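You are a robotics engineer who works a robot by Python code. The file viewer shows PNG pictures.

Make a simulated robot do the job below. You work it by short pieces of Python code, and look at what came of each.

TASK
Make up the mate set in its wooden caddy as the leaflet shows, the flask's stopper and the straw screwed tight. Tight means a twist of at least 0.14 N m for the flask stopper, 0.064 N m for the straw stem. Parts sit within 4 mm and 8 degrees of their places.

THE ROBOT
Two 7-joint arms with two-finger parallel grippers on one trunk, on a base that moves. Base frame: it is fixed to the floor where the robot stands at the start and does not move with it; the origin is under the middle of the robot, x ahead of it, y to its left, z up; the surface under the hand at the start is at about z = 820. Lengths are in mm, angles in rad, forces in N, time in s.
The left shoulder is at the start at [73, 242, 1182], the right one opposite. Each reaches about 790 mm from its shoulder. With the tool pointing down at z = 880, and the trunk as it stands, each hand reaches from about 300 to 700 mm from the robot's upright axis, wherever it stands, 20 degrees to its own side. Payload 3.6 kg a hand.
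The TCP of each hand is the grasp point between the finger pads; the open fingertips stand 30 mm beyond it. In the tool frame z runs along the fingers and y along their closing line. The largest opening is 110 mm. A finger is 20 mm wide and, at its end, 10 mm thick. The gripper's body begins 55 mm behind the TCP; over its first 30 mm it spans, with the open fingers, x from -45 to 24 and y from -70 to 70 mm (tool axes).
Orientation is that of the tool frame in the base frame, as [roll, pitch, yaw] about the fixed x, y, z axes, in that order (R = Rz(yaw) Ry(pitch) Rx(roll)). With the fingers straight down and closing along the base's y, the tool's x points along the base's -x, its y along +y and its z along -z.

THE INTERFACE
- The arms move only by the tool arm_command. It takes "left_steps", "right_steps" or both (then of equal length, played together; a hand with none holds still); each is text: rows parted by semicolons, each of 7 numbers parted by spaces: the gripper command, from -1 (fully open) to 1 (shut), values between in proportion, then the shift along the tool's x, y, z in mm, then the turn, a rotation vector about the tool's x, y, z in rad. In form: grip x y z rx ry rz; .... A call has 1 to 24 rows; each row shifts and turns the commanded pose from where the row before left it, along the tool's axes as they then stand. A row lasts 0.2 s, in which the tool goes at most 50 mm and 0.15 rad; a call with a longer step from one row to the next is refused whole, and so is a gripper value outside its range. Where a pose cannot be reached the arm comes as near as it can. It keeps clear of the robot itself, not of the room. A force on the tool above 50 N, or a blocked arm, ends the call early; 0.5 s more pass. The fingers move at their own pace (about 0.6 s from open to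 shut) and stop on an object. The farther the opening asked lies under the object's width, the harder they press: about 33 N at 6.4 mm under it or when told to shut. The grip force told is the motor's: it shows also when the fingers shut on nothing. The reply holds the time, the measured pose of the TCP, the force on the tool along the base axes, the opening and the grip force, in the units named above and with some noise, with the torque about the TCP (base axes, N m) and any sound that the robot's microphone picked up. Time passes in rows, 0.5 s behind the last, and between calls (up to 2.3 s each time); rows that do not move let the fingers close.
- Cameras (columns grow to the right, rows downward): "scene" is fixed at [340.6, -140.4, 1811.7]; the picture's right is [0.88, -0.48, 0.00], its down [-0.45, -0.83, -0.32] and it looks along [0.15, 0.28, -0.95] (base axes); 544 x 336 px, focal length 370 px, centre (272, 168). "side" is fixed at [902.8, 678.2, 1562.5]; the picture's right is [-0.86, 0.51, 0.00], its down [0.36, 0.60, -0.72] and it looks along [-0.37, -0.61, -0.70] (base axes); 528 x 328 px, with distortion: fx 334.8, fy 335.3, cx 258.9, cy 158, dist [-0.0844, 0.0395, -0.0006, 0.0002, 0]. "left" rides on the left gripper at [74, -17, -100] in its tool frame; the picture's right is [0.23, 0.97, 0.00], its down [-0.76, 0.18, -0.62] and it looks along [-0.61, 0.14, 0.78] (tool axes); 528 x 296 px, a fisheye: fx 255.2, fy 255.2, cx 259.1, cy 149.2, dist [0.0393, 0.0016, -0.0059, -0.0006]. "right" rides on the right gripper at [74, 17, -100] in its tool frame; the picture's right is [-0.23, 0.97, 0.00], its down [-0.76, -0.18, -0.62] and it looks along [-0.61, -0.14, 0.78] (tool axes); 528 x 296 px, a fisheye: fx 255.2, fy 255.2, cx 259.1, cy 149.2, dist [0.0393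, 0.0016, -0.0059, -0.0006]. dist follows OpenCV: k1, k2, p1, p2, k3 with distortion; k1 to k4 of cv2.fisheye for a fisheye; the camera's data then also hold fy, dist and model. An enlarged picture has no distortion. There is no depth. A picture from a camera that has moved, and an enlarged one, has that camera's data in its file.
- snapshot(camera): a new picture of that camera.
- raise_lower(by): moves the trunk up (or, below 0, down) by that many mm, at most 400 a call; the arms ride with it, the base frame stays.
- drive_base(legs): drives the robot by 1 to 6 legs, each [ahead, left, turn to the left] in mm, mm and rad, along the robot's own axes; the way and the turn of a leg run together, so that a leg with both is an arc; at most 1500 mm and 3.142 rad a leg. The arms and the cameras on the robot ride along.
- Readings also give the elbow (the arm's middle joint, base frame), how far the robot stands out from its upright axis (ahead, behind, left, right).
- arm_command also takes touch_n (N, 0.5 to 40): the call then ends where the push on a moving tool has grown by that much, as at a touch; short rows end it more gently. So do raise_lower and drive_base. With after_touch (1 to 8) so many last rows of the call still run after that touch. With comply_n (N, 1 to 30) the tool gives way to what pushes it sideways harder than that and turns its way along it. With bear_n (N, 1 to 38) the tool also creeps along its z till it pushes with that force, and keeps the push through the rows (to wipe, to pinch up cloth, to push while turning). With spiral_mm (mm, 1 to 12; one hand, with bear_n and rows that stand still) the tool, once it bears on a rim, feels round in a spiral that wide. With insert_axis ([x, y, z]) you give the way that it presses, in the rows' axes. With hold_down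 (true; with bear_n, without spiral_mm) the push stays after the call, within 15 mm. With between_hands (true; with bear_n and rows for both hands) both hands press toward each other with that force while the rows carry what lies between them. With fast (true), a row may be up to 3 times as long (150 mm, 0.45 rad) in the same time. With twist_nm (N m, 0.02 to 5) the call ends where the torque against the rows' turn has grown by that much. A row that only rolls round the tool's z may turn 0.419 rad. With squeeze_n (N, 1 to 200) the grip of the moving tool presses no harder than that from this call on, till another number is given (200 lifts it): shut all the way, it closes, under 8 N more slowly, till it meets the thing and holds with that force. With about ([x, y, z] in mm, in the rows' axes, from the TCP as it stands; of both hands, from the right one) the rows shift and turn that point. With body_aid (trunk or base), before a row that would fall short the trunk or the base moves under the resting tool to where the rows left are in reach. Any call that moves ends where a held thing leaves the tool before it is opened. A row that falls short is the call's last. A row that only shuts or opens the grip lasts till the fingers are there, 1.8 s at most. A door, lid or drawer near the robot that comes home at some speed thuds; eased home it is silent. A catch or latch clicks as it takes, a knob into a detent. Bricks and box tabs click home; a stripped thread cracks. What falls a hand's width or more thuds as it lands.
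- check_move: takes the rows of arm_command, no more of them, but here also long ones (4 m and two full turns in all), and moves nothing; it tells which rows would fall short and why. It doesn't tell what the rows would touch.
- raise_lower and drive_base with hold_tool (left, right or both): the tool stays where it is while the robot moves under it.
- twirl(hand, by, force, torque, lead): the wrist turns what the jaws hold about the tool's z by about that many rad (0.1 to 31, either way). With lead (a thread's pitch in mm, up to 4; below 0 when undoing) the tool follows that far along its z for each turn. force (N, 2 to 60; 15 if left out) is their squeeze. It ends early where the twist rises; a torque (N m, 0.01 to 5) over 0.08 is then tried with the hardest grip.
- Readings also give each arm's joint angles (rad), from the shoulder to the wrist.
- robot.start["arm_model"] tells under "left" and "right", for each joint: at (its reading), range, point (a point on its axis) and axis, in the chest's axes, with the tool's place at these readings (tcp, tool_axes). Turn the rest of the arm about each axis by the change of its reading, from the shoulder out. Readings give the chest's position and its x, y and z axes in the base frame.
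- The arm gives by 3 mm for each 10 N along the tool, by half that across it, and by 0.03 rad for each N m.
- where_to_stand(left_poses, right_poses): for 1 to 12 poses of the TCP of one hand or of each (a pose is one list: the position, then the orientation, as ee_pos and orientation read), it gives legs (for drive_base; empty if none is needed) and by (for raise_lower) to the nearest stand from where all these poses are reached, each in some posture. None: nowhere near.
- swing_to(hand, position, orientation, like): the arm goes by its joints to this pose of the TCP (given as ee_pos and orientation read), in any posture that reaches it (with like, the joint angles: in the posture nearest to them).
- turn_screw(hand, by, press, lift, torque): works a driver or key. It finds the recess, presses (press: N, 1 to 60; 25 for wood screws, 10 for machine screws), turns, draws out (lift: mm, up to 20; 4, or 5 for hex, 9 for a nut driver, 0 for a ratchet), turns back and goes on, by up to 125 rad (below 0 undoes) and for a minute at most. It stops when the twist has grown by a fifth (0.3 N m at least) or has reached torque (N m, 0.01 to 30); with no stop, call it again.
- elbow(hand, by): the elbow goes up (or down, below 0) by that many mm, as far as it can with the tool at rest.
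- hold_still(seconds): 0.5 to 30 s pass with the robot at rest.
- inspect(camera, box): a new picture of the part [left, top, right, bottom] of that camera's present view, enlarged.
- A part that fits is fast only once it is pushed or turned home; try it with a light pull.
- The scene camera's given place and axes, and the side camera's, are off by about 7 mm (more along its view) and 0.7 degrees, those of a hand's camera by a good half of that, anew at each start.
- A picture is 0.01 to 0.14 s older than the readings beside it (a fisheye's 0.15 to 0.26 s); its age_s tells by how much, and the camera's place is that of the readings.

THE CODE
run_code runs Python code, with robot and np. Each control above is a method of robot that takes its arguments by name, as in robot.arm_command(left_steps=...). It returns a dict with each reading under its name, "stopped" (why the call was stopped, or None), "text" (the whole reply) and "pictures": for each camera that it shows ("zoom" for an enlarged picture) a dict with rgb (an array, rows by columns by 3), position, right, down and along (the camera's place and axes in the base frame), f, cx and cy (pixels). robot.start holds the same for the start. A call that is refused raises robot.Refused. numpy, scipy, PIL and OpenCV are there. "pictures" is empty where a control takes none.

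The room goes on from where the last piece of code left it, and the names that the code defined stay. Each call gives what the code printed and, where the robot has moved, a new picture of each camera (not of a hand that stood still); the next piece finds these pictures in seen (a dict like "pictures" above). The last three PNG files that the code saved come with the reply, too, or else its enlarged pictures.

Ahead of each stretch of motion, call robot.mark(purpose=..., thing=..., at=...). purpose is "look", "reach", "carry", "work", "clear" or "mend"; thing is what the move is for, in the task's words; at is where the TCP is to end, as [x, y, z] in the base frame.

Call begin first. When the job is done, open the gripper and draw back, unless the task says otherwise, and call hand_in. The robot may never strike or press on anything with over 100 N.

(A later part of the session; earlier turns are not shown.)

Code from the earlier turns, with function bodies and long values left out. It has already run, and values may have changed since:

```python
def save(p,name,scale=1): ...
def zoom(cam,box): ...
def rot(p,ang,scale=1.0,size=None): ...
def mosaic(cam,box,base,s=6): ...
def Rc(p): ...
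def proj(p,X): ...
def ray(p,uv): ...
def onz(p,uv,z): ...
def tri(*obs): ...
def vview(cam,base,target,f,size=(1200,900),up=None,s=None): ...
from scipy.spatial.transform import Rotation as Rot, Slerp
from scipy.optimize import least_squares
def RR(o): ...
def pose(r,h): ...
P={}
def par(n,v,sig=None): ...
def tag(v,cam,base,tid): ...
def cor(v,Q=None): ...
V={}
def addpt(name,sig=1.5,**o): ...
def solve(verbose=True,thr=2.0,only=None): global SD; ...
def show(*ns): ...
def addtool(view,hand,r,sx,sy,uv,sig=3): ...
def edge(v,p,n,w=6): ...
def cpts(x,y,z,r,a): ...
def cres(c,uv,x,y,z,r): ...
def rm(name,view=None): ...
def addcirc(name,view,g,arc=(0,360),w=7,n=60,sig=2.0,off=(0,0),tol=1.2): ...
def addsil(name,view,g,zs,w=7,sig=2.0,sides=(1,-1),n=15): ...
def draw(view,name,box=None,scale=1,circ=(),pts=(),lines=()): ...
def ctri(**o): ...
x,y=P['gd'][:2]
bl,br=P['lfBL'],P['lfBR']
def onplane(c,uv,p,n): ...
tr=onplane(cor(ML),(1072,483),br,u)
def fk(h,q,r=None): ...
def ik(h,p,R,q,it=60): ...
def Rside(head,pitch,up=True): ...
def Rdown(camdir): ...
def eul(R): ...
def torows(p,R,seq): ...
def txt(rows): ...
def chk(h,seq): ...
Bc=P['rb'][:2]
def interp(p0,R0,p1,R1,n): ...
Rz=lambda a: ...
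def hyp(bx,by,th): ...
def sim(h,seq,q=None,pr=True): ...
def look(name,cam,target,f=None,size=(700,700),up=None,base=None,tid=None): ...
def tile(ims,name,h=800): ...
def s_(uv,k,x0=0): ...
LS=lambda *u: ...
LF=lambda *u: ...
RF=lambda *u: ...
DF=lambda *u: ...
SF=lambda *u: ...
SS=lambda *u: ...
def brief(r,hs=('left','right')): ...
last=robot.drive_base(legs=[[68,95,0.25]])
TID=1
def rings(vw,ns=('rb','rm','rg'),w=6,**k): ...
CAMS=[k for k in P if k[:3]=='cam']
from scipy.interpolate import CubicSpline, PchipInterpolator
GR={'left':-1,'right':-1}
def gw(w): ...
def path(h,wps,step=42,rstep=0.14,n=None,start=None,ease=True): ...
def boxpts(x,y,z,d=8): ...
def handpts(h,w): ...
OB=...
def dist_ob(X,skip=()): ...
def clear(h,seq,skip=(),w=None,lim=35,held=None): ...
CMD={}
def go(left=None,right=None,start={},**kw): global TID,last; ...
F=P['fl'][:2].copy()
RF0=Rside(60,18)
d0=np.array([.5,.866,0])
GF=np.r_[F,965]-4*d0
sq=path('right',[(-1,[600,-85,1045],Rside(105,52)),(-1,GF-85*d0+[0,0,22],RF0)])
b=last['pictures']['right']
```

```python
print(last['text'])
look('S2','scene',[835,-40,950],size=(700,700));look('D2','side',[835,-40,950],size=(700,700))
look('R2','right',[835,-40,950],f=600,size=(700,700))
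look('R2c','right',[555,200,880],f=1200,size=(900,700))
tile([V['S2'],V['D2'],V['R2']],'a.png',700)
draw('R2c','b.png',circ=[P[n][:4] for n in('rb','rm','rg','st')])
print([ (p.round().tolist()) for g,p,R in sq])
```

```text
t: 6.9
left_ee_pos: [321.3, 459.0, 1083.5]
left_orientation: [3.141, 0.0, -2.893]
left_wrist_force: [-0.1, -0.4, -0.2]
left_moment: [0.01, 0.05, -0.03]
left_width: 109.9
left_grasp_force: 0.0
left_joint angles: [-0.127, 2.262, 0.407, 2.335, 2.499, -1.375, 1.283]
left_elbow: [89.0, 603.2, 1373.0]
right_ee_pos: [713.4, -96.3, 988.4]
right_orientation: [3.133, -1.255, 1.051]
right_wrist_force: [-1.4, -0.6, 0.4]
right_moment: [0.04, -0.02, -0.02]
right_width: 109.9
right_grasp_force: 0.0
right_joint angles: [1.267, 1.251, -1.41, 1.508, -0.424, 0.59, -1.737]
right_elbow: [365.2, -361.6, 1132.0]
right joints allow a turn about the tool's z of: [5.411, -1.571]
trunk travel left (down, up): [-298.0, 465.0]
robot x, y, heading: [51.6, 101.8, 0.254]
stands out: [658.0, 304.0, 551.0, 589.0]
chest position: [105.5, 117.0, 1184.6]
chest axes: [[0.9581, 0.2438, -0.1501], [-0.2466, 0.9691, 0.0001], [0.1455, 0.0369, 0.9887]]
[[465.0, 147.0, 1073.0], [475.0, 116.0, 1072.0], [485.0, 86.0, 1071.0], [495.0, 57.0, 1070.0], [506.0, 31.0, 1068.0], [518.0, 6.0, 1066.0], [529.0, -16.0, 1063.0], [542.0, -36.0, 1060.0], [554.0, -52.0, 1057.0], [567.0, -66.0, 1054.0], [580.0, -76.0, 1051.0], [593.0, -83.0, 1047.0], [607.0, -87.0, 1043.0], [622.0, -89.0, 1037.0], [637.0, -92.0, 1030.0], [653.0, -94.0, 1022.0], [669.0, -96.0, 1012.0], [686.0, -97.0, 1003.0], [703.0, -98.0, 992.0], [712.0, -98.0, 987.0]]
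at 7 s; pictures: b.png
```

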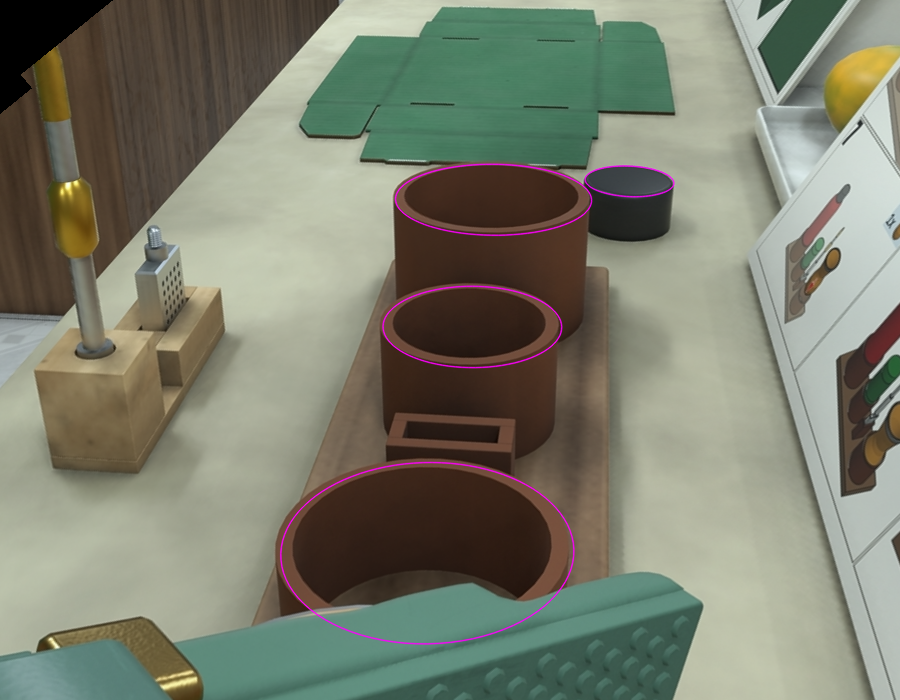

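View /workdir/runs/start0/a.png

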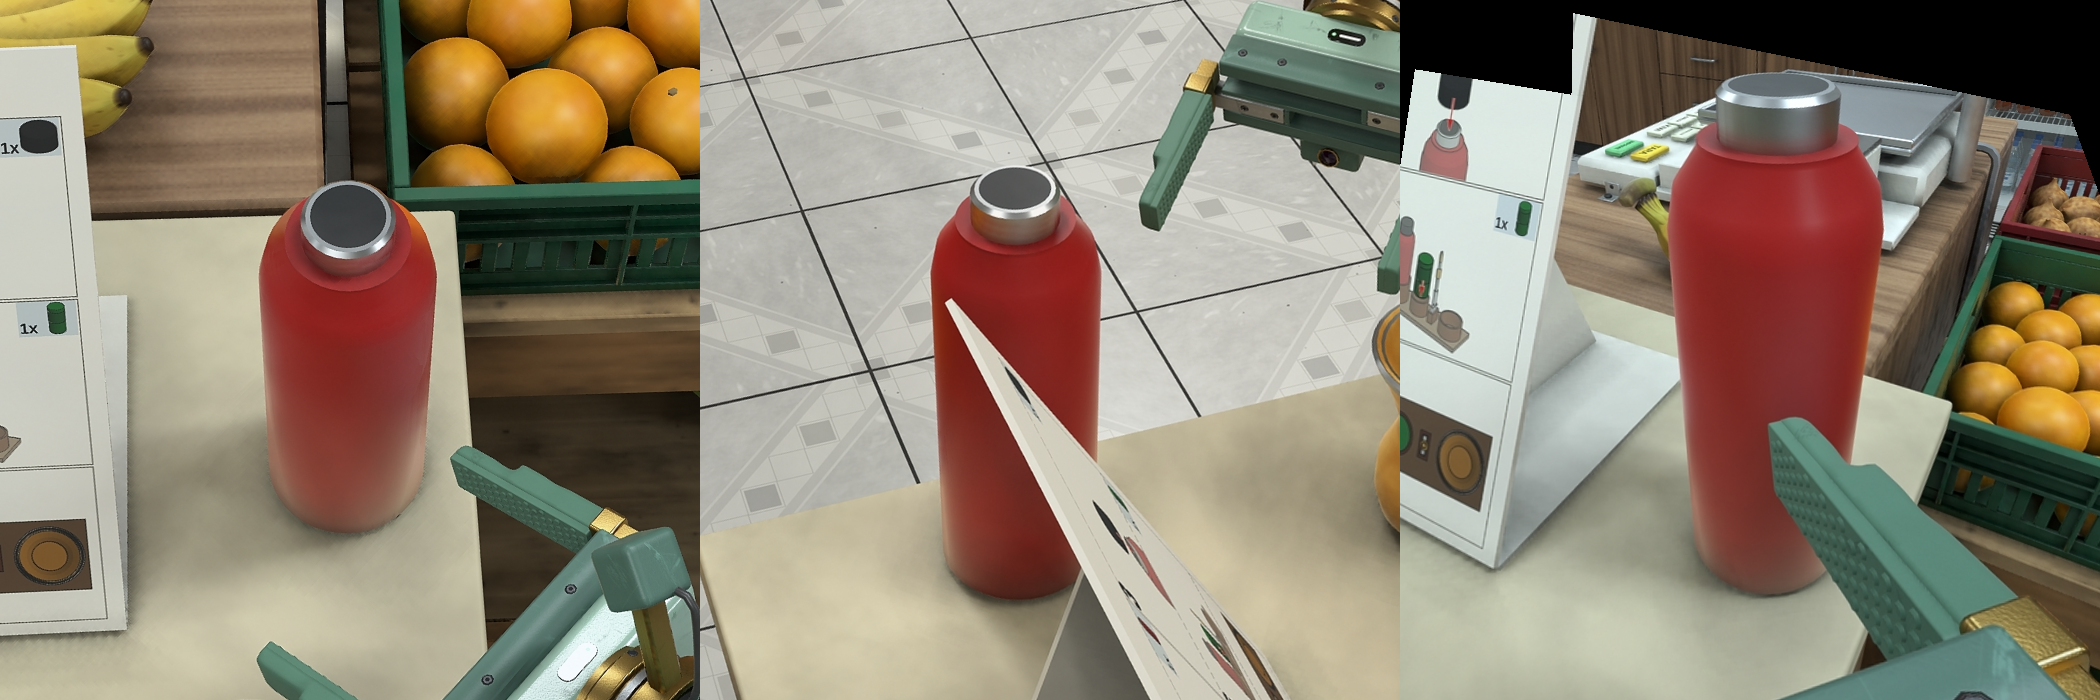

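```python
a=ctri(S2=(347,216),D2=(315,188),R2=(378,85));print(a)
par('fl2',a[0])
for vw in('S2','D2'): addcirc('flm2',vw,lambda Q:(*Q['fl2'],Q['fl'][4]),w=4)
for vw in('S2','D2','R2'): addsil('fls2',vw,lambda Q:(*Q['fl2'][:2],Q['fl'][3]),(925,990),w=6)
addcirc('rbo','R2c',lambda Q:Q['rb'][:4],w=5);addcirc('rbi','R2c',lambda Q:Q['rb'][[0,1,2,4]],w=4)
addpt('slFL',1,R2c=(515,419));addpt('slNL',1,R2c=(396,413));addpt('slNR',1,R2c=(387,445));addpt('slFR',1,R2c=(514,451))
addpt('filtop',1,R2c=(153,228));addpt('sbNR',1,R2c=(35,370));addpt('sbFR',1,R2c=(124,375))
solve();show('rb','rm','rg','fl','fl2','tin','st',*CAMS,*[k for k in P if k[:2]=='n_'])
F=P['fl2'][:2].copy()
for hd in(50,40,30,25):
    RF0=Rside(hd,18);d0=np.array([np.cos(np.radians(hd)),np.sin(np.radians(hd)),0]);GF=np.r_[F,965]-4*d0
    sq=path('right',[(-1,GF-75*d0+[0,0,15],RF0),(-1,GF,RF0)],step=30)
    print(hd);clear('right',sq);chk('right',sq)
```

```text
(array([ 850.4,  -36.9, 1045.9]), [0.3, 0.2, 0.2])
flm2 S2 60 [ 850.   -37.5 1045.9   15.9]
flm2 D2 60 [ 850.6  -36.6 1045.9   15.8]
fls2 S2 1 15 -1.2 | fls2 S2 -1 15 -1.0 | 
fls2 D2 1 15 0.5 | fls2 D2 -1 15 0.2 | 
fls2 R2 1 15 -1.5 | fls2 R2 -1 13 0.5 | 
rbo R2c 45 [526.6 330.6 891.2  45.4]
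rbi R2c 60 [526.5 330.8 891.2  40.2]
cost 46.7 n 2296
rb [528.32 327.32 891.69  45.01  39.9 ] +- [1.07 1.05 1.65 0.07 0.08]
rm [552.08 230.42 876.64  35.08  29.92] +- [1.06 0.95 1.66 0.08 0.07]
rg [584.63  97.66 873.32  43.03  37.92] +- [1.08 0.86 1.67 0.1  0.09]
fl [ 756.09  -20.98 1045.57   38.78   15.86] +- [1.23 0.91 1.62 0.1  0.07]
fl2 [ 849.91  -37.7  1045.46] +- [1.31 1.   1.64]
tin [480.05 -40.24 930.    27.5   28.03] +- [    1.13     0.79 10000.   10000.       0.15]
st [559.13 485.44 848.    25.39] +- [    1.22     1.31 10000.       0.14]
cam_scene [-1.56 -1.28 -5.21 -0.43  4.84 -3.71] +- [1.64 1.6  2.05 1.52 1.56 1.68]
cam_side [ 0.26  2.33 -1.43  2.38  1.36 -0.39] +- [1.61 2.31 1.64 1.68 1.59 1.36]
cam_left [-2.1  -0.01 -4.53 -0.48  0.14 -1.02] +- [0.97 0.99 1.85 2.02 1.71 1.77]
cam_right [-0.08 -2.36  0.56 -6.04 -2.44 -0.28] +- [0.88 0.65 1.77 1.51 1.28 1.72]
n_left_0 [ 0.07  0.15  0.02 -0.43  0.73 -0.53] +- [0.37 0.37 0.37 1.26 1.2  1.24]
n_right_0 [ 0.04 -0.22 -0.11  0.63 -0.45 -0.25] +- [0.37 0.37 0.35 1.2  1.19 1.12]
n_right_1 [-0.16  0.19 -0.2  -0.94 -0.73  0.47] +- [0.36 0.37 0.34 1.27 1.23 1.19]
n_left_1 [-0.14 -0.15 -0.06  0.39 -0.72  0.44] +- [0.37 0.37 0.37 1.28 1.2  1.24]
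n_right_2 [ 0.12 -0.04  0.31 -0.23  0.96 -0.25] +- [0.39 0.4  0.37 1.33 1.27 1.21]
50
right 7 rows; near: {('finger', 'flask'): (-27.6, 6), ('body', 'flask'): (-16.5, 6)} q [ 1.37  0.75 -1.44  0.82 -0.47  0.62 -1.7 ] 0.0
every row is in reach
40
right 7 rows; near: {('finger', 'flask'): (-37.7, 2), ('body', 'flask'): (-26.0, 6), ('wrist', 'flask'): (22.6, 6)} q [ 1.38  0.82 -1.5   1.04 -0.39  0.24 -1.47] 0.0
every row is in reach
30
right 8 rows; near: {('finger', 'flask'): (-38.6, 5), ('body', 'flask'): (-37.6, 7), ('cam', 'flask'): (25.6, 7), ('wrist', 'flask'): (6.1, 7), ('forearm', 'flask'): (34.1, 7)} q [ 1.46  0.84 -1.67  1.18 -0.24 -0.1  -1.3 ] 0.1
every row is in reach
25
right 8 rows; near: {('finger', 'flask'): (-38.7, 5), ('body', 'flask'): (-36.2, 7), ('cam', 'flask'): (19.9, 7), ('wrist', 'flask'): (-1.8, 7), ('forearm', 'flask'): (26.6, 7)} q [ 1.5   0.83 -1.73  1.23 -0.12 -0.26 -1.28] 0.1
every row is in reach
at 7 s; pictures: scene, side
```

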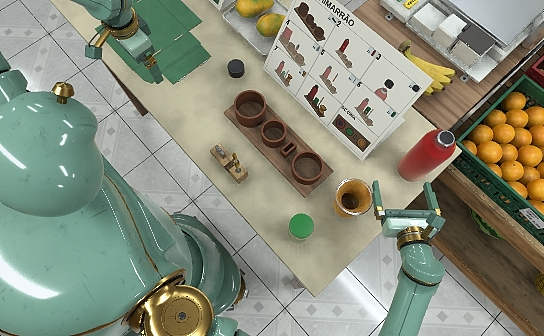

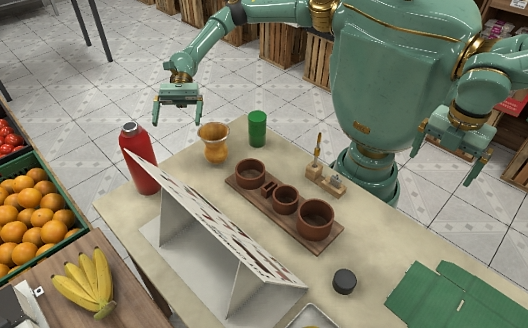

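```python
OB['flask']=(*F,1046,39)
hd=48;RF0=Rside(hd,18);d0=np.array([np.cos(np.radians(hd)),np.sin(np.radians(hd)),0]);GF=np.r_[F,965]-4*d0
sq=path('right',[(-1,GF-75*d0+[0,0,12],RF0),(-1,GF-40*d0+[0,0,6],RF0),(-1,GF,RF0)],step=28)
clear('right',sq)
robot.mark(purpose='reach',thing='flask',at=GF.tolist())
go(right=sq)
```

```text
right 7 rows; near: {('finger', 'flask'): (16.0, 5), ('body', 'flask'): (10.1, 6), ('cam', 'flask'): (31.8, 6)} q [ 1.37  0.76 -1.44  0.87 -0.45  0.54 -1.65] 0.1
right err [-1.44  0.87  2.4 ] [0.6  0.12 5.76]
t 8.8 stopped: None
  right [845.8, -39.8, 967.4] [-3.14, -1.257, 0.842] F [0.4, 0.6, 0.6] M [0.01, 0.01, 0.04] w 109.9 g 0.2 
   q [1.356, 0.777, -1.417, 0.904, -0.496, 0.527, -1.616] el [453.5, -247.3, 1098.6]
   right joints allow a turn about the tool's z of [5.411, -1.571]
at 9 s; pictures: scene, right, side
```

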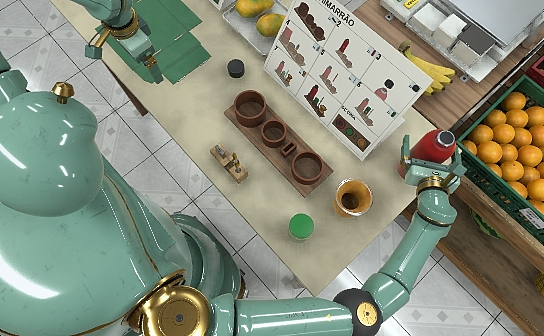

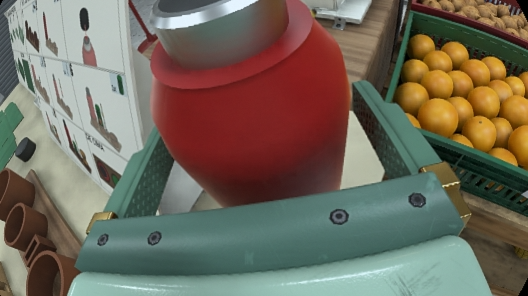

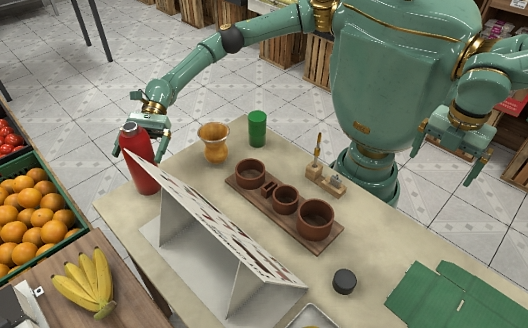

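```python
def raw(**kw):
    global last,TID
    last=robot.arm_command(**kw);TID+=1
    hs=[h for h in('left','right') if h+'_steps' in kw]
    for h in hs: GR[h]=float(kw[h+'_steps'].split(';')[-1].split()[0])
    brief(last,hs);return last
p,R=pose(last,'right');print('flask in tool',R.T@(np.r_[F,965]-p))
look('R3c','right',[555,200,880],f=1400,size=(700,600),base=seen['right'])
robot.mark(purpose='reach',thing='flask',at=GF.tolist())
raw(right_steps='1 0 0 0 0 0 0')
pG,RG=pose(last,'right')
look('S4','scene',[*F,980],size=(600,600));look('D4','side',[*F,980],size=(600,600))
cs=[(*F,z,P['fl'][3]) for z in(822,1000)]+[(*P['fl2'],15.9)]
tile([draw('S4',None,circ=cs),draw('D4',None,circ=cs),draw('R3c',None,circ=[P[n][:4] for n in('rb','rm','rg','st')])],'a1.png',600)
```

```text
flask in tool [-0.95  1.68  4.83]
t 9.8 stopped: None
  right [844.5, -38.8, 964.6] [-3.14, -1.256, 0.84] F [-1.1, 0.7, -0.7] M [0.08, 0.15, 0.08] w 77.1 g 33.1 
   q [1.354, 0.782, -1.417, 0.913, -0.496, 0.522, -1.611] el [454.2, -252.5, 1098.2]
   left_mean force [0.03, 0.03, 0.05]
   right_mean force [-0.22, -0.42, 0.18]
   right joints allow a turn about the tool's z of [5.411, -1.571]
at 10 s; pictures: scene, right, side, a1.png
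```

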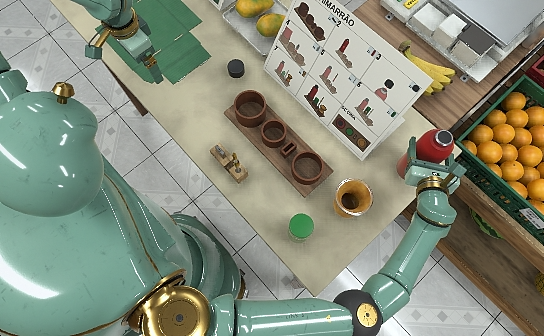

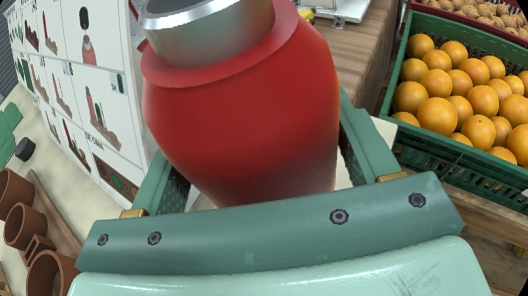

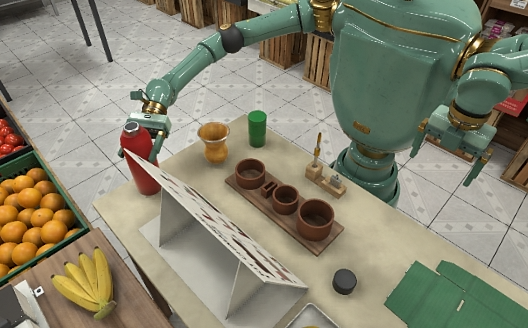

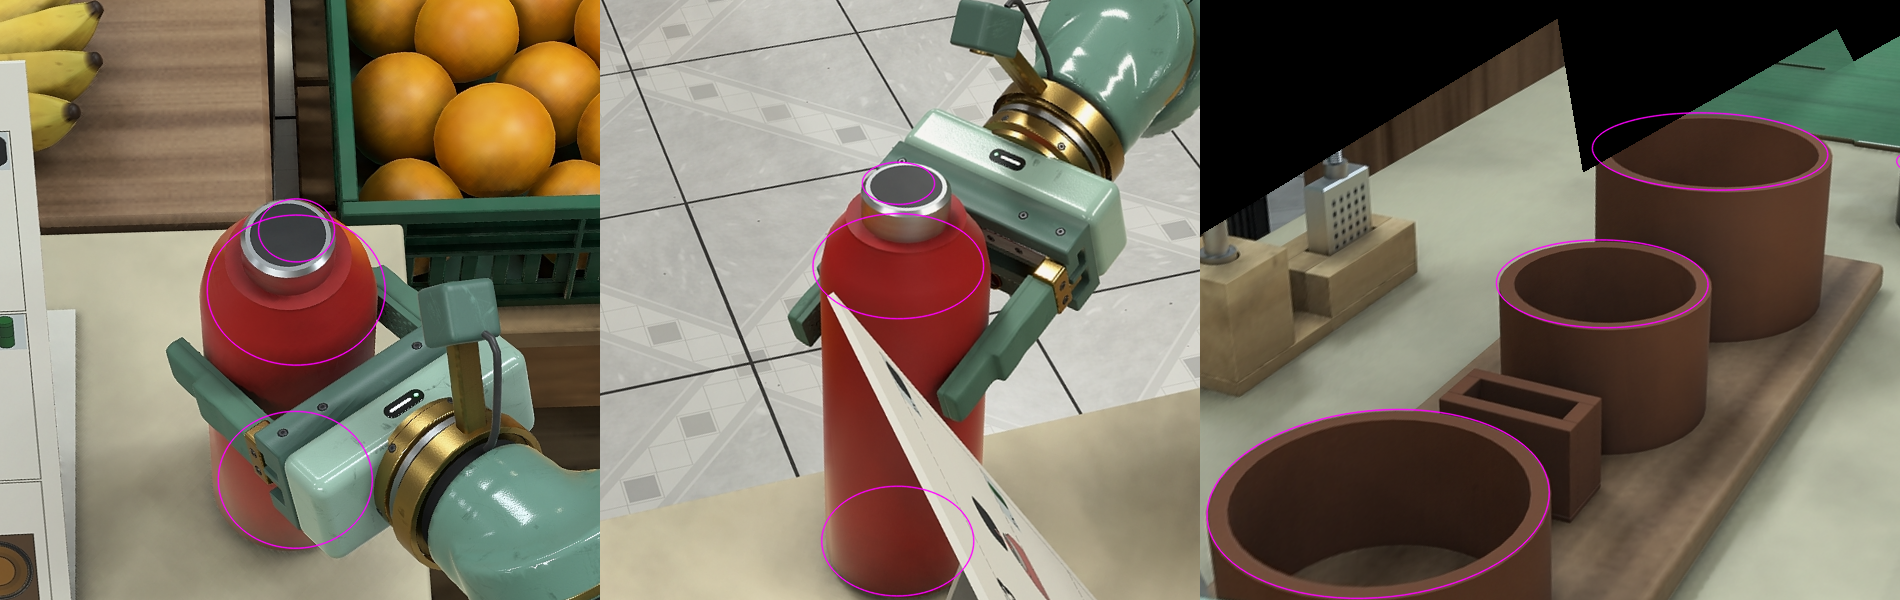

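```python
def axfit(views,guess,r,zs,w=8,sides=None,tilt=True,fitr=False,pr=True,n=24):
    """fit a near-vertical cylinder; guess=(x,y,zref); returns x,y at zref and tilt"""
    x=np.array([guess[0],guess[1],0,0,r],float);zr=guess[2]
    for ww in(w,4,2.5):
        E=[]
        for vw in views:
            v=V[vw];c=cor(v);zz=zs[vw] if isinstance(zs,dict) else zs
            for s in(sides or {}).get(vw,(1,-1)):
                d=c['position'][:2]-x[:2];a=np.arctan2(d[1],d[0])+s*np.arccos(x[4]/np.linalg.norm(d))
                X=np.array([[x[0]+x[2]*(z-zr)+x[4]*np.cos(a),x[1]+x[3]*(z-zr)+x[4]*np.sin(a),z] for z in np.linspace(*zz,n)])
                q=proj(c,X);t=q[-1]-q[0];t/=np.linalg.norm(t)
                for p in q:
                    e=edge(v,p,np.array([t[1],-t[0]]),ww)
                    if e is not None: E.append((*ray(c,e),s,vw,e))
        O=np.array([e[0] for e in E]);D=np.array([e[1] for e in E]);Sg=np.array([e[2] for e in E])
        def res(x):
            nn=np.cross([x[2],x[3],1],D);nn/=np.linalg.norm(nn,axis=1)[:,None]
            return np.r_[((np.array([x[0],x[1],zr])-O)*nn).sum(1)*Sg-x[4],x[2:4]*(2 if tilt else 1e3),(x[4]-r)*(.01 if fitr else 3)]
        s=least_squares(res,x,loss='cauchy',f_scale=.3,x_scale=[1,1,.01,.01,1]);x=s.x
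    rr=s.fun[:-3]
    if pr: print('axis',x[:2],'tilt mrad',x[2:4]*1000,'r',round(x[4],2),{(vw,sd):(int(sum(1 for e,k in zip(E,rr) if e[3]==vw and e[2]==sd and abs(k)<.5)),round(float(np.median([k for e,k in zip(E,rr) if e[3]==vw and e[2]==sd] or [9])),2)) for vw in views for sd in(1,-1)})
    return x
a=axfit(['S4','D4'],[848,-36,965],38.78,(900,1000),sides={'S4':(1,-1)})
print('flask in tool',RG.T@(np.r_[a[:2],965]-pG))
heldF=(np.vstack([cpts(a[0],a[1],z,39,np.linspace(0,6.28,24)) for z in np.linspace(820,1040,8)])-pG)@RG
offF=RG.T@(np.r_[a[:2],820]-pG)
Bc=P['rb'][:2].copy();RF1=Rside(100,18);HF=np.r_[Bc,902]-RF1@offF;print(HF)
sq=path('right',[(1,[838,-43,1005],RF0),(1,[790,-35,1070],Rside(55,18)),(1,[715,40,1100],Rside(68,18)),(1,[590,230,1085],Rside(92,18)),(1,HF+[4,-10,14],RF1),(1,HF,RF1)],step=36)
clear('right',sq,skip=('flask',),w=77,held=heldF);chk('right',sq)
```

```text
axis [847.01 -35.07] tilt mrad [-4.81 -0.41] r 38.76 {('S4', 1): (13, 0.02), ('S4', -1): (14, 0.01), ('D4', 1): (15, -0.03), ('D4', -1): (22, -0.09)}
flask in tool [ 1.76 -0.61  4.11]
[ 529.64  322.93 1046.6 ]
right 18 rows; near: {('held', 'table'): (6.7, 0), ('held', 'rb'): (10.7, 17)} q [ 1.64  0.41 -1.7   1.59 -0.69  0.39 -1.22] 0.0
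every row is in reach
at 10 s; pictures: scene, side
```

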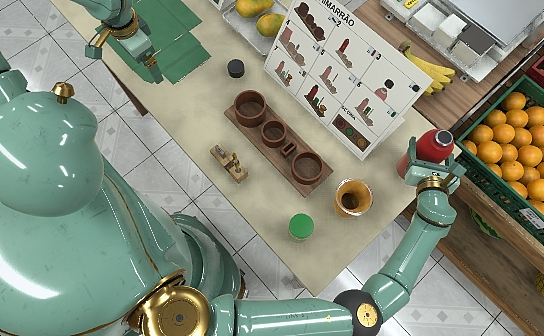

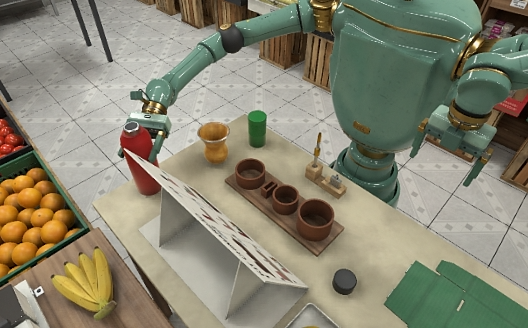

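```python
HF=HF+[0,0,3]
sq=path('right',[(1,[838,-43,1005],RF0),(1,[790,-35,1070],Rside(55,18)),(1,[715,40,1100],Rside(68,18)),(1,[590,230,1085],Rside(92,18)),(1,HF+[4,-10,12],RF1),(1,HF,RF1)],step=36)
robot.mark(purpose='carry',thing='flask',at=[HF[0],HF[1],977])
go(right=sq)
look('S5','scene',[*Bc,980],size=(700,700));look('D5','side',[*Bc,990],size=(900,900))
a=axfit(['S5','D5'],[*Bc,905],38.78,(912,1080),w=12)
cs=[(a[0]+a[2]*(z-905),a[1]+a[3]*(z-905),z,a[4]) for z in(907,1085)]+[P['rb'][:4],P['rb'][[0,1,2,4]]]
tile([draw('S5',None,circ=cs),draw('D5',None,circ=cs)],'a2.png',900)
```

```text
right err [ 3.56 -2.03  1.7 ] [ 1.76 -2.06  1.45]
t 14.7 stopped: None
  right [533.2, 320.9, 1051.3] [3.134, -1.258, 1.754] F [0.1, -0.3, -4.9] M [-0.03, 0.03, -0.04] w 77.1 g 33.1 
   q [1.663, 0.412, -1.721, 1.592, -0.628, 0.38, -1.267] el [495.0, -134.3, 1161.8]
   right joints allow a turn about the tool's z of [5.76, -2.094]
axis [528.58 326.93] tilt mrad [34.27  6.05] r 39.66 {('S5', 1): (8, -0.14), ('S5', -1): (6, -0.06), ('D5', 1): (6, 0.09), ('D5', -1): (7, 0.25)}
at 15 s; pictures: scene, right, side, a2.png
```

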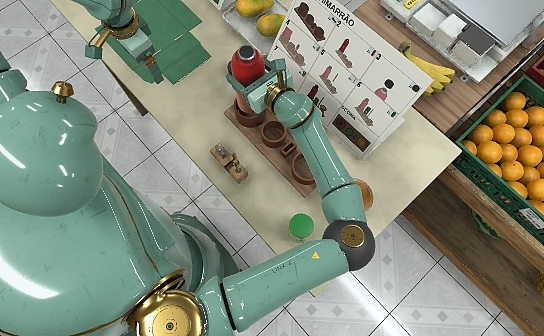

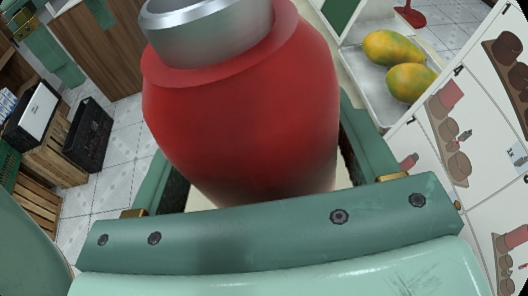

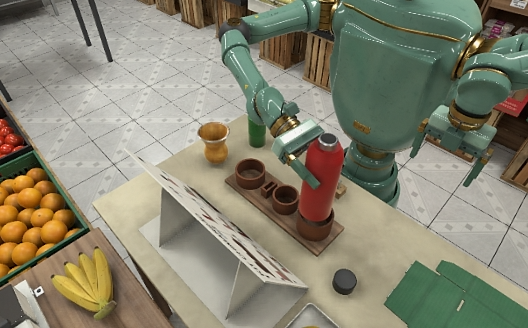

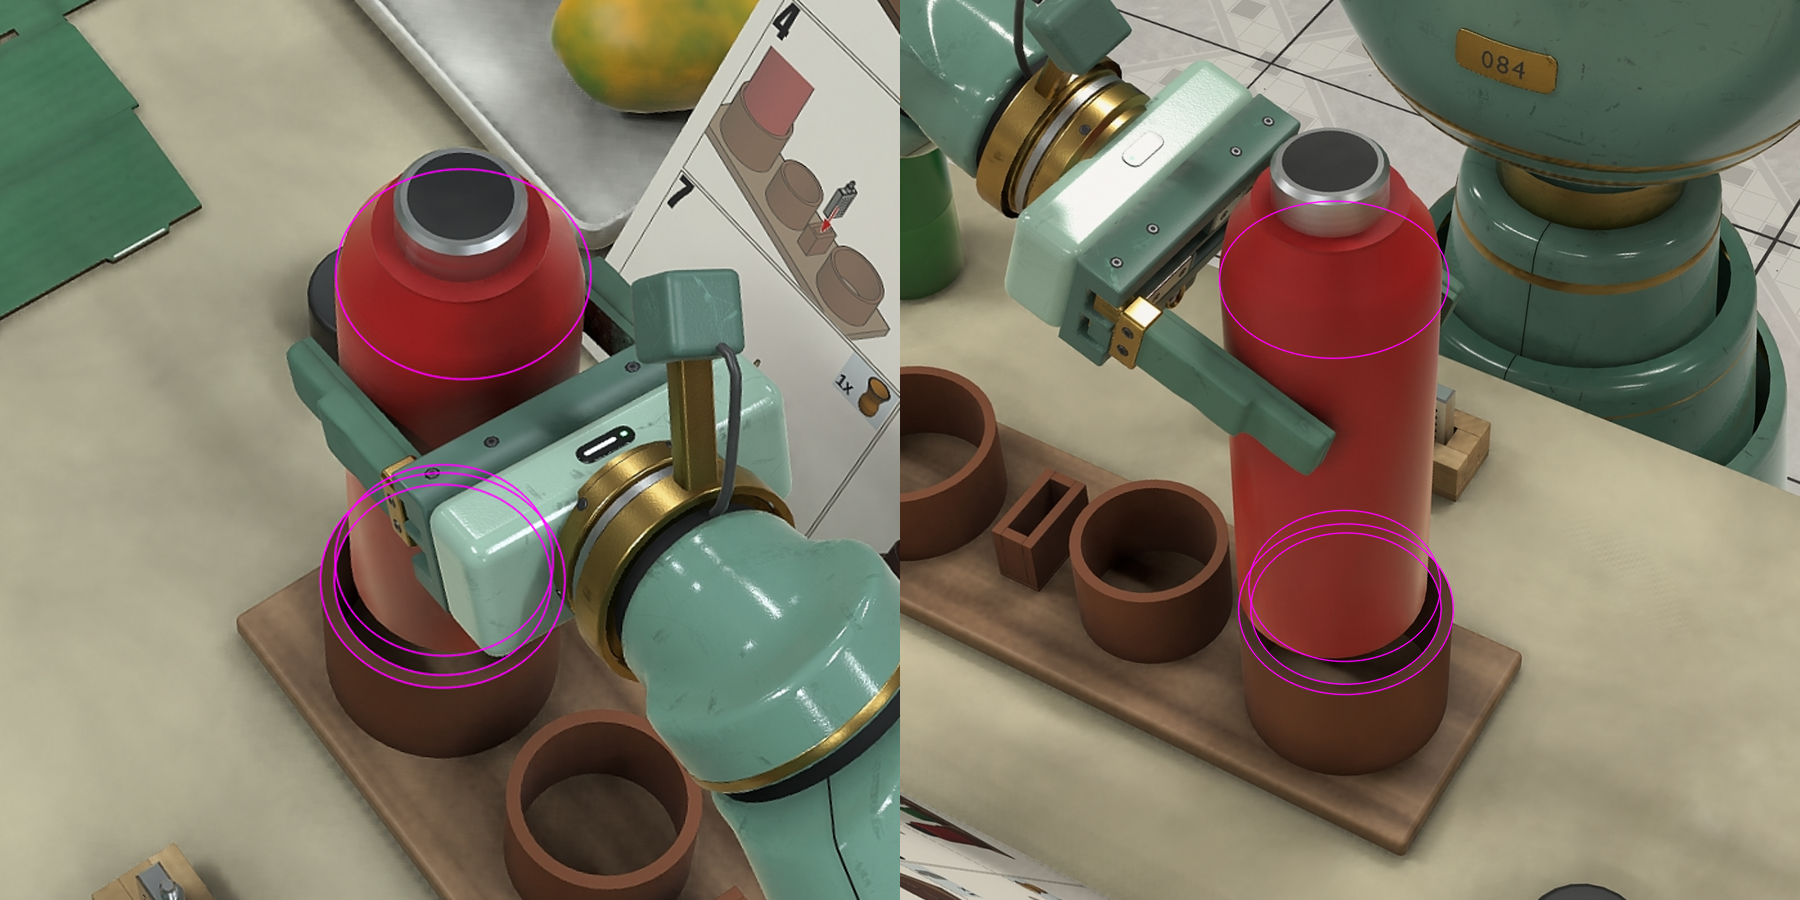

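```python
top=ctri(S5=(461*7/9,195*7/9),D5=(429,160));print(top)
a=axfit(['S5','D5'],[*top[0][:2],905],38.78,(912,1080),w=7,n=50)
print('top by axis',a[:2]+a[2:4]*(top[0][2]-905))
def circfit(views,g,arcs=None,w=5,n=60,fix=(0,0,0,0),pr=True):
    x=np.array(g,float);g=x.copy()
    for ww in(w,3,2):
        U={}
        for vw in views:
            v=V[vw];c=cor(v);a0=np.arctan2(c['position'][1]-x[1],c['position'][0]-x[0]);an=a0+np.radians(np.linspace(*((arcs or {}).get(vw,(0,360))),n))
            q=proj(c,cpts(*x,an));t=proj(c,cpts(*x,an+1e-3))-q;t/=np.linalg.norm(t,axis=1)[:,None]
            U[vw]=(c,np.array([e for e in(edge(v,p,np.array([tt[1],-tt[0]]),ww) for p,tt in zip(q,t)) if e is not None]))
        s=least_squares(lambda x:np.concatenate([cres(c,uv,*x) for c,uv in U.values() if len(uv)]+[(x-g)*(np.array(fix)*1.0+1e-3)]*30),x,loss='cauchy',f_scale=.7);x=s.x
    if pr: print('circle',x,{k:int((np.abs(cres(c,uv,*x))<1).sum()) for k,(c,uv) in U.items() if len(uv)})
    return x
t=circfit(['S5','D5'],[*top[0],15.86]);r_=circfit(['S5','D5'],P['rb'][[0,1,2,4]],arcs={'S5':(-90,20),'D5':(-90,90)},fix=(0,0,1,1))
bt=circfit(['S5','D5'],[*a[:2],907,38.78],arcs={'S5':(-80,0),'D5':(-70,70)},fix=(0,0,0,1))
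cs=[(a[0]+a[2]*(z-905),a[1]+a[3]*(z-905),z,a[4]) for z in(907,1085)]+[P['rb'][:4],P['rb'][[0,1,2,4]]]
tile([draw('S5',None,circ=cs),draw('D5',None,circ=cs)],'a3.png',900)
```

```text
(array([ 531.7,  323.3, 1132.6]), [0.1, 0.1])
axis [533.08 324.18] tilt mrad [-6.24 -1.51] r 38.88 {('S5', 1): (15, 0.15), ('S5', -1): (31, 0.01), ('D5', 1): (47, 0.01), ('D5', -1): (38, 0.0)}
top by axis [531.66 323.84]
circle [ 531.57  323.43 1132.16   15.85] {'S5': 60, 'D5': 60}
circle [528.45 327.25 891.69  39.95] {'S5': 60, 'D5': 55}
circle [533.03 324.24 909.79  38.87] {'S5': 60, 'D5': 60}
at 15 s; pictures: a3.png
```

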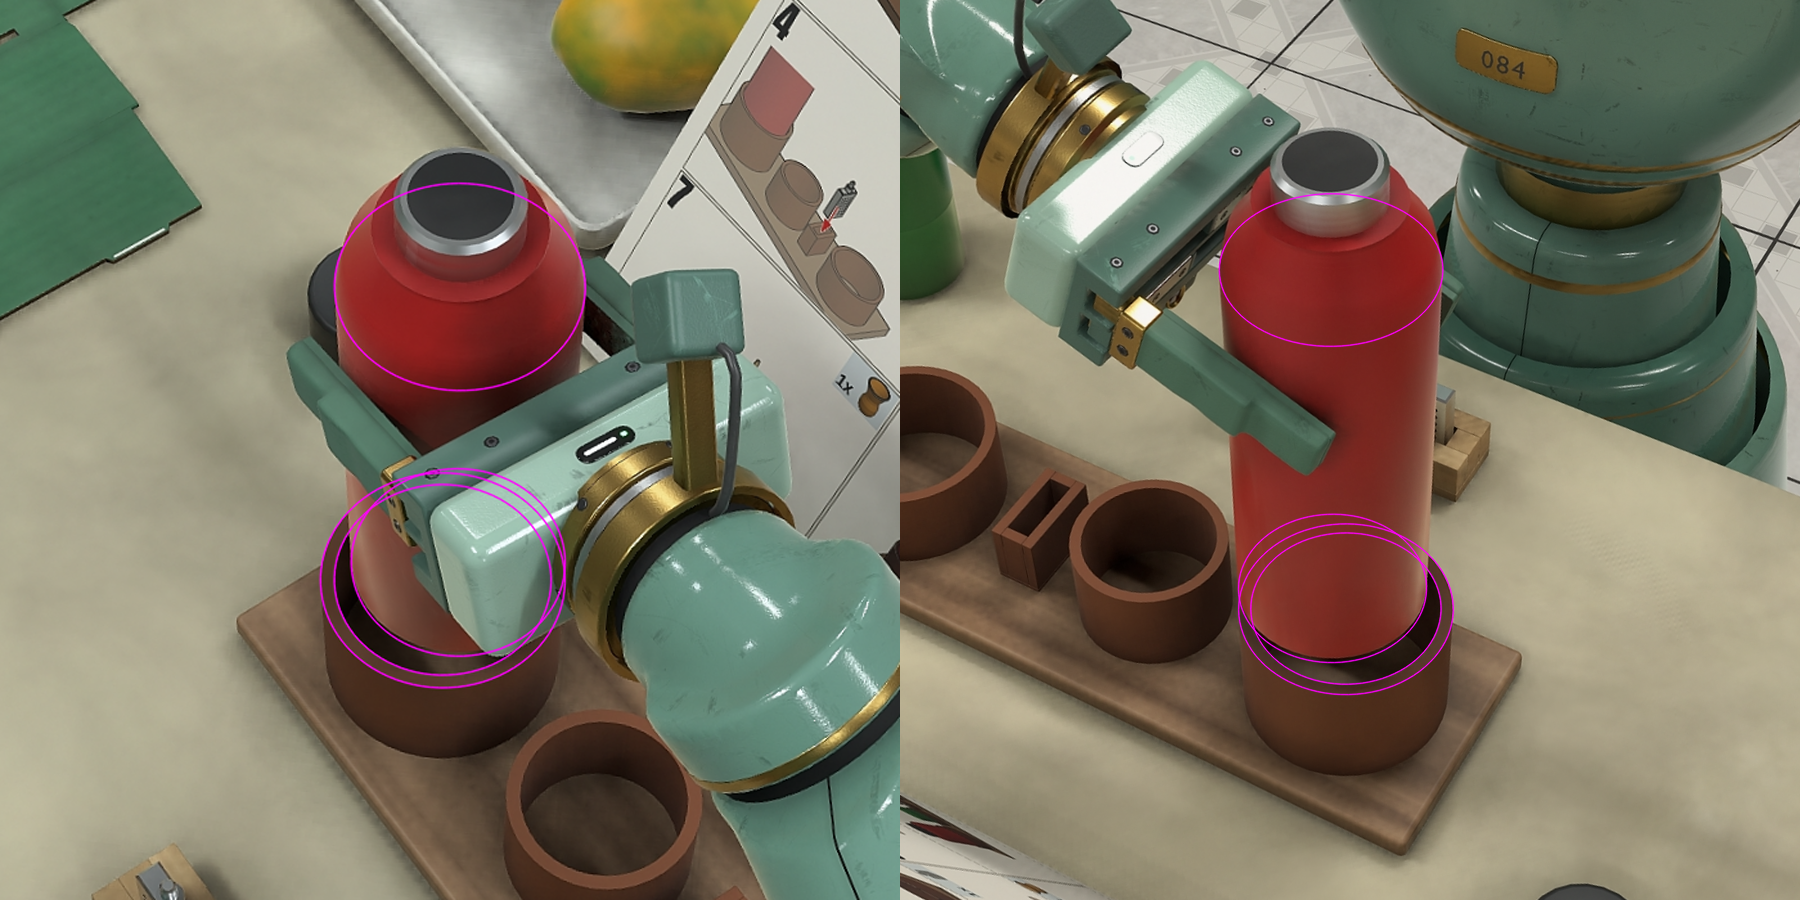

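```python
def rel(h,steps,rv=(0,0,0),g=None):
    """cumulative base-frame offsets from the present pose; turn applied in first row"""
    p,R=pose(last,h);R1=Rot.from_rotvec(rv).as_matrix()@R
    return [(GR[h] if g is None else g,p+np.array(s,float),R1) for s in steps]
dx,dy=-3.8,3.4
sq=rel('right',[(dx,dy,-3),(dx,dy,-8)]+[(dx,dy,-z) for z in(13,18,23,35,47,59,70,73,75,77,79)],rv=(-.0025,.006,0))
go(right=sq,touch_n=7)
look('S6','scene',[*Bc,950],size=(600,600));look('D6','side',[*Bc,950],size=(800,800))
zt=1132.2+last['right_ee_pos'][2]-1051.3
t=circfit(['S6','D6'],[*Bc,zt,15.86],w=6)
cs=[t,P['rb'][:4],P['rm'][:4]]
tile([draw('S6',None,circ=cs),draw('D6',None,circ=cs)],'a4.png',800)
```

```text
right err [-2.  -1.1  5.6] [ 2.22  1.49 -1.99]
t 18.9 stopped: stopped in row 13 (right hand): the force on the tool changed by as much as was asked; the commanded pose now lies on the row's line, as far along as the tool got
  right [527.4, 323.2, 977.9] [-3.125, -1.259, 1.729] F [0.7, 0.9, -2.5] M [0.06, 0.02, 0.04] w 77.1 g 33.3 
   q [1.464, 0.382, -1.677, 1.517, -0.679, 0.382, -1.396] el [485.9, -128.0, 1104.6]
   right joints allow a turn about the tool's z of [5.76, -1.92]
   stopped in row 13 (right hand) the force on the tool changed by as much as was asked; the commanded pose now lies on the row's line, as far along as the tool got
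circle [ 525.88  326.53 1058.23   15.86] {'S6': 60, 'D6': 60}
at 19 s; pictures: scene, right, side, a4.png
```

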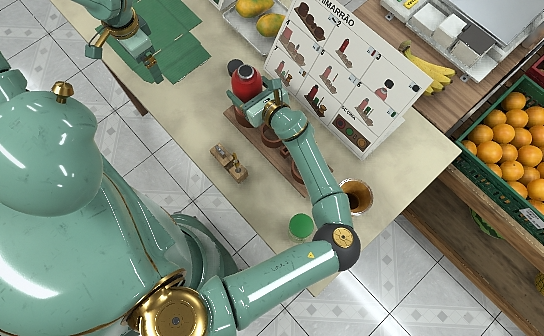

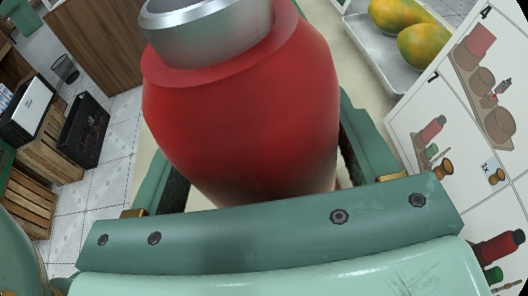

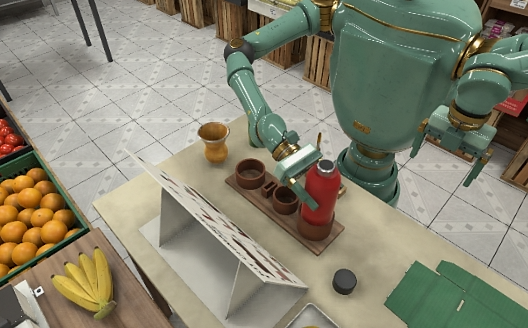

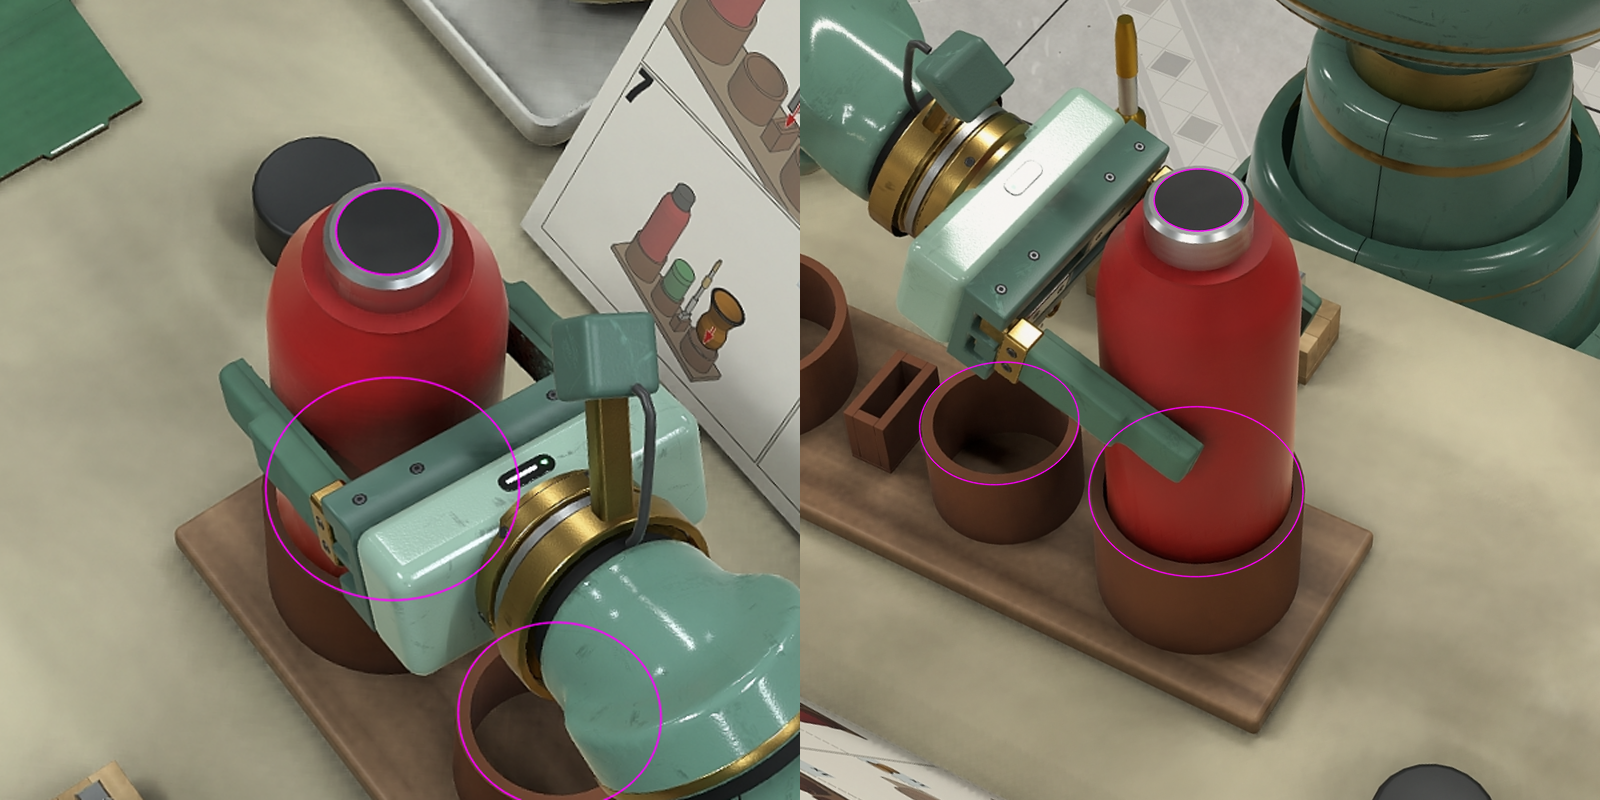

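```python
OB['flask']=(527,327,1059,39);ST=P['st'][:2].copy()
print(last['left_joint angles'],last['left_ee_pos'])
q0=np.array(last['left_joint angles'])
for cd in(200,230):
  for seed in([2.0,.9,-1.9,1.3,1.9,-1.4,1.0],[2.4,.8,-2.3,1.3,2.2,-1.4,1.0]):
    q,e=ik('left',np.r_[ST,925],Rdown(cd),seed);print(cd,q,e,fk('left',q)[2][3])
    print('   ',[ (fk('left',q0+(q-q0)*s)[0].round().tolist(),round(float(np.degrees(np.arccos(-fk('left',q0+(q-q0)*s)[1][2,2]))))) for s in np.linspace(0.15,.9,6)])
    for pp,c_ in[([*ST,855],cd),([527,327,1085],cd),([396,252,1040],104),([396,252,887],104),([566,172,895],194),([415,178,945],194),([566,172,1010],194)]:
        for p_,R_ in interp(*fk('left',q)[:2],pp,Rdown(c_),10): q,e=ik('left',p_,R_,q)
        print('      ',np.round(pp),q,round(e,1),fk('left',q)[2][3].round())
```

```text
[-0.133, 2.262, 0.407, 2.335, 2.494, -1.372, 1.283] [321.3, 459.2, 1083.4]
200 [ 1.8   0.59 -1.95  1.29  2.18 -1.51  1.2 ] 0.06543394972538825 [ 293.9   569.81 1194.67]
    [([332.0, 544.0, 1086.0], 12), ([340.0, 592.0, 1047.0], 22), ([370.0, 592.0, 986.0], 30), ([419.0, 550.0, 932.0], 33), ([472.0, 499.0, 902.0], 28), ([523.0, 475.0, 901.0], 14)]
       [559. 485. 855.] [ 1.66  0.55 -1.95  1.2   2.07 -1.38  1.13] 0.1 [ 302.  560. 1155.]
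       [ 527  327 1085] [ 2.17  0.39 -1.92  1.54  2.52 -1.72  1.67] 0.0 [ 308.  514. 1304.]
       [ 396  252 1040] [ 1.91  0.44 -1.61  2.1   2.33 -1.85  0.66] 0.0 [ 319.  531. 1238.]
       [396 252 887] [ 1.53  0.43 -1.74  2.05  1.83 -1.73  0.61] 0.0 [ 321.  528. 1123.]
       [566 172 895] [ 1.62 -0.07 -1.77  1.11  2.05 -1.62  1.67] 0.0 [ 376.  382. 1147.]
       [415 178 945] [ 1.83  0.16 -1.83  1.91  2.05 -1.56  2.19] 0.0 [ 363.  453. 1208.]
       [ 566  172 1010] [ 1.85 -0.05 -1.71  1.17  2.31 -1.8   1.76] 0.0 [ 375.  389. 1218.]
200 [ 1.98  0.5  -2.29  1.29  2.35 -1.29  1.06] 0.0007277896328919312 [ 304.67  550.86 1236.47]
    [([330.0, 540.0, 1080.0], 14), ([341.0, 576.0, 1034.0], 28), ([378.0, 556.0, 971.0], 38), ([428.0, 499.0, 920.0], 41), ([474.0, 447.0, 890.0], 34), ([520.0, 448.0, 891.0], 17)]
       [559. 485. 855.] [ 1.82  0.46 -2.29  1.2   2.27 -1.17  1.01] 0.1 [ 317.  542. 1193.]
       [ 527  327 1085] [ 2.36  0.3  -2.2   1.54  2.65 -1.48  1.46] 0.0 [ 297.  485. 1350.]
       [ 396  252 1040] [ 2.16  0.41 -1.86  2.1   2.33 -1.53  0.47] 0.0 [ 306.  518. 1302.]
       [396 252 887] [ 1.81  0.35 -2.03  2.05  1.83 -1.36  0.52] 0.0 [ 338.  509. 1197.]
       [566 172 895] [ 1.8  -0.14 -2.08  1.11  2.28 -1.36  1.53] 0.0 [ 379.  365. 1193.]
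       [415 178 945] [ 2.12  0.04 -2.11  1.91  2.14 -1.14  1.99] 0.0 [ 354.  415. 1290.]
       [ 566  172 1010] [ 2.03 -0.1  -2.    1.17  2.51 -1.54  1.58] 0.0 [ 368.  373. 1265.]
230 [ 1.84  0.58 -2.01  1.29  2.2  -1.47  1.7 ] 0.04826058492636133 [ 295.69  567.29 1202.71]
    [([332.0, 543.0, 1085.0], 12), ([340.0, 590.0, 1044.0], 23), ([371.0, 586.0, 983.0], 32), ([421.0, 542.0, 930.0], 34), ([473.0, 490.0, 900.0], 29), ([522.0, 470.0, 899.0], 15)]
       [559. 485. 855.] [ 1.69  0.54 -2.02  1.2   2.1  -1.34  1.63] 0.1 [ 305.  557. 1163.]
       [ 527  327 1085] [ 2.21  0.38 -1.98  1.54  2.54 -1.67  2.16] 0.0 [ 306.  510. 1313.]
       [ 396  252 1040] [ 1.86  0.45 -1.55  2.1   2.34 -1.92  0.7 ] 0.0 [ 322.  532. 1224.]
       [396 252 887] [ 1.47  0.44 -1.67  2.05  1.84 -1.81  0.63] 0.0 [ 316.  529. 1106.]
       [566 172 895] [ 1.58 -0.06 -1.7   1.11  2.01 -1.68  1.69] 0.0 [ 374.  383. 1135.]
       [415 178 945] [ 1.76  0.17 -1.76  1.91  2.04 -1.65  2.23] 0.0 [ 362.  457. 1190.]
       [ 566  172 1010] [ 1.81 -0.04 -1.64  1.17  2.27 -1.86  1.79] 0.0 [ 376.  391. 1207.]
230 [ 2.01  0.48 -2.35  1.29  2.4  -1.24  1.55] 0.017829006363837045 [ 307.23  545.3  1244.42]
    [([329.0, 538.0, 1079.0], 15), ([341.0, 572.0, 1031.0], 29), ([379.0, 548.0, 968.0], 40), ([429.0, 487.0, 918.0], 43), ([473.0, 436.0, 888.0], 36), ([519.0, 442.0, 888.0], 18)]
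       [559. 485. 855.] [ 1.85  0.44 -2.36  1.2   2.32 -1.12  1.5 ] 0.1 [ 320.  537. 1200.]
       [ 527  327 1085] [ 2.39  0.27 -2.26  1.54  2.69 -1.43  1.94] 0.0 [ 294.  477. 1359.]
       [ 396  252 1040] [ 2.12  0.42 -1.81  2.1   2.32 -1.59  0.5 ] 0.0 [ 309.  521. 1291.]
       [396 252 887] [ 1.76  0.37 -1.98  2.05  1.83 -1.43  0.54] 0.0 [ 336.  514. 1184.]
       [566 172 895] [ 1.77 -0.12 -2.03  1.11  2.24 -1.4   1.56] 0.0 [ 379.  369. 1186.]
       [415 178 945] [ 2.07  0.06 -2.06  1.91  2.12 -1.22  2.03] 0.0 [ 357.  424. 1277.]
       [ 566  172 1010] [ 2.   -0.09 -1.95  1.17  2.47 -1.58  1.61] 0.0 [ 369.  376. 1258.]
at 19 s; pictures: none, as the robot has not moved
```

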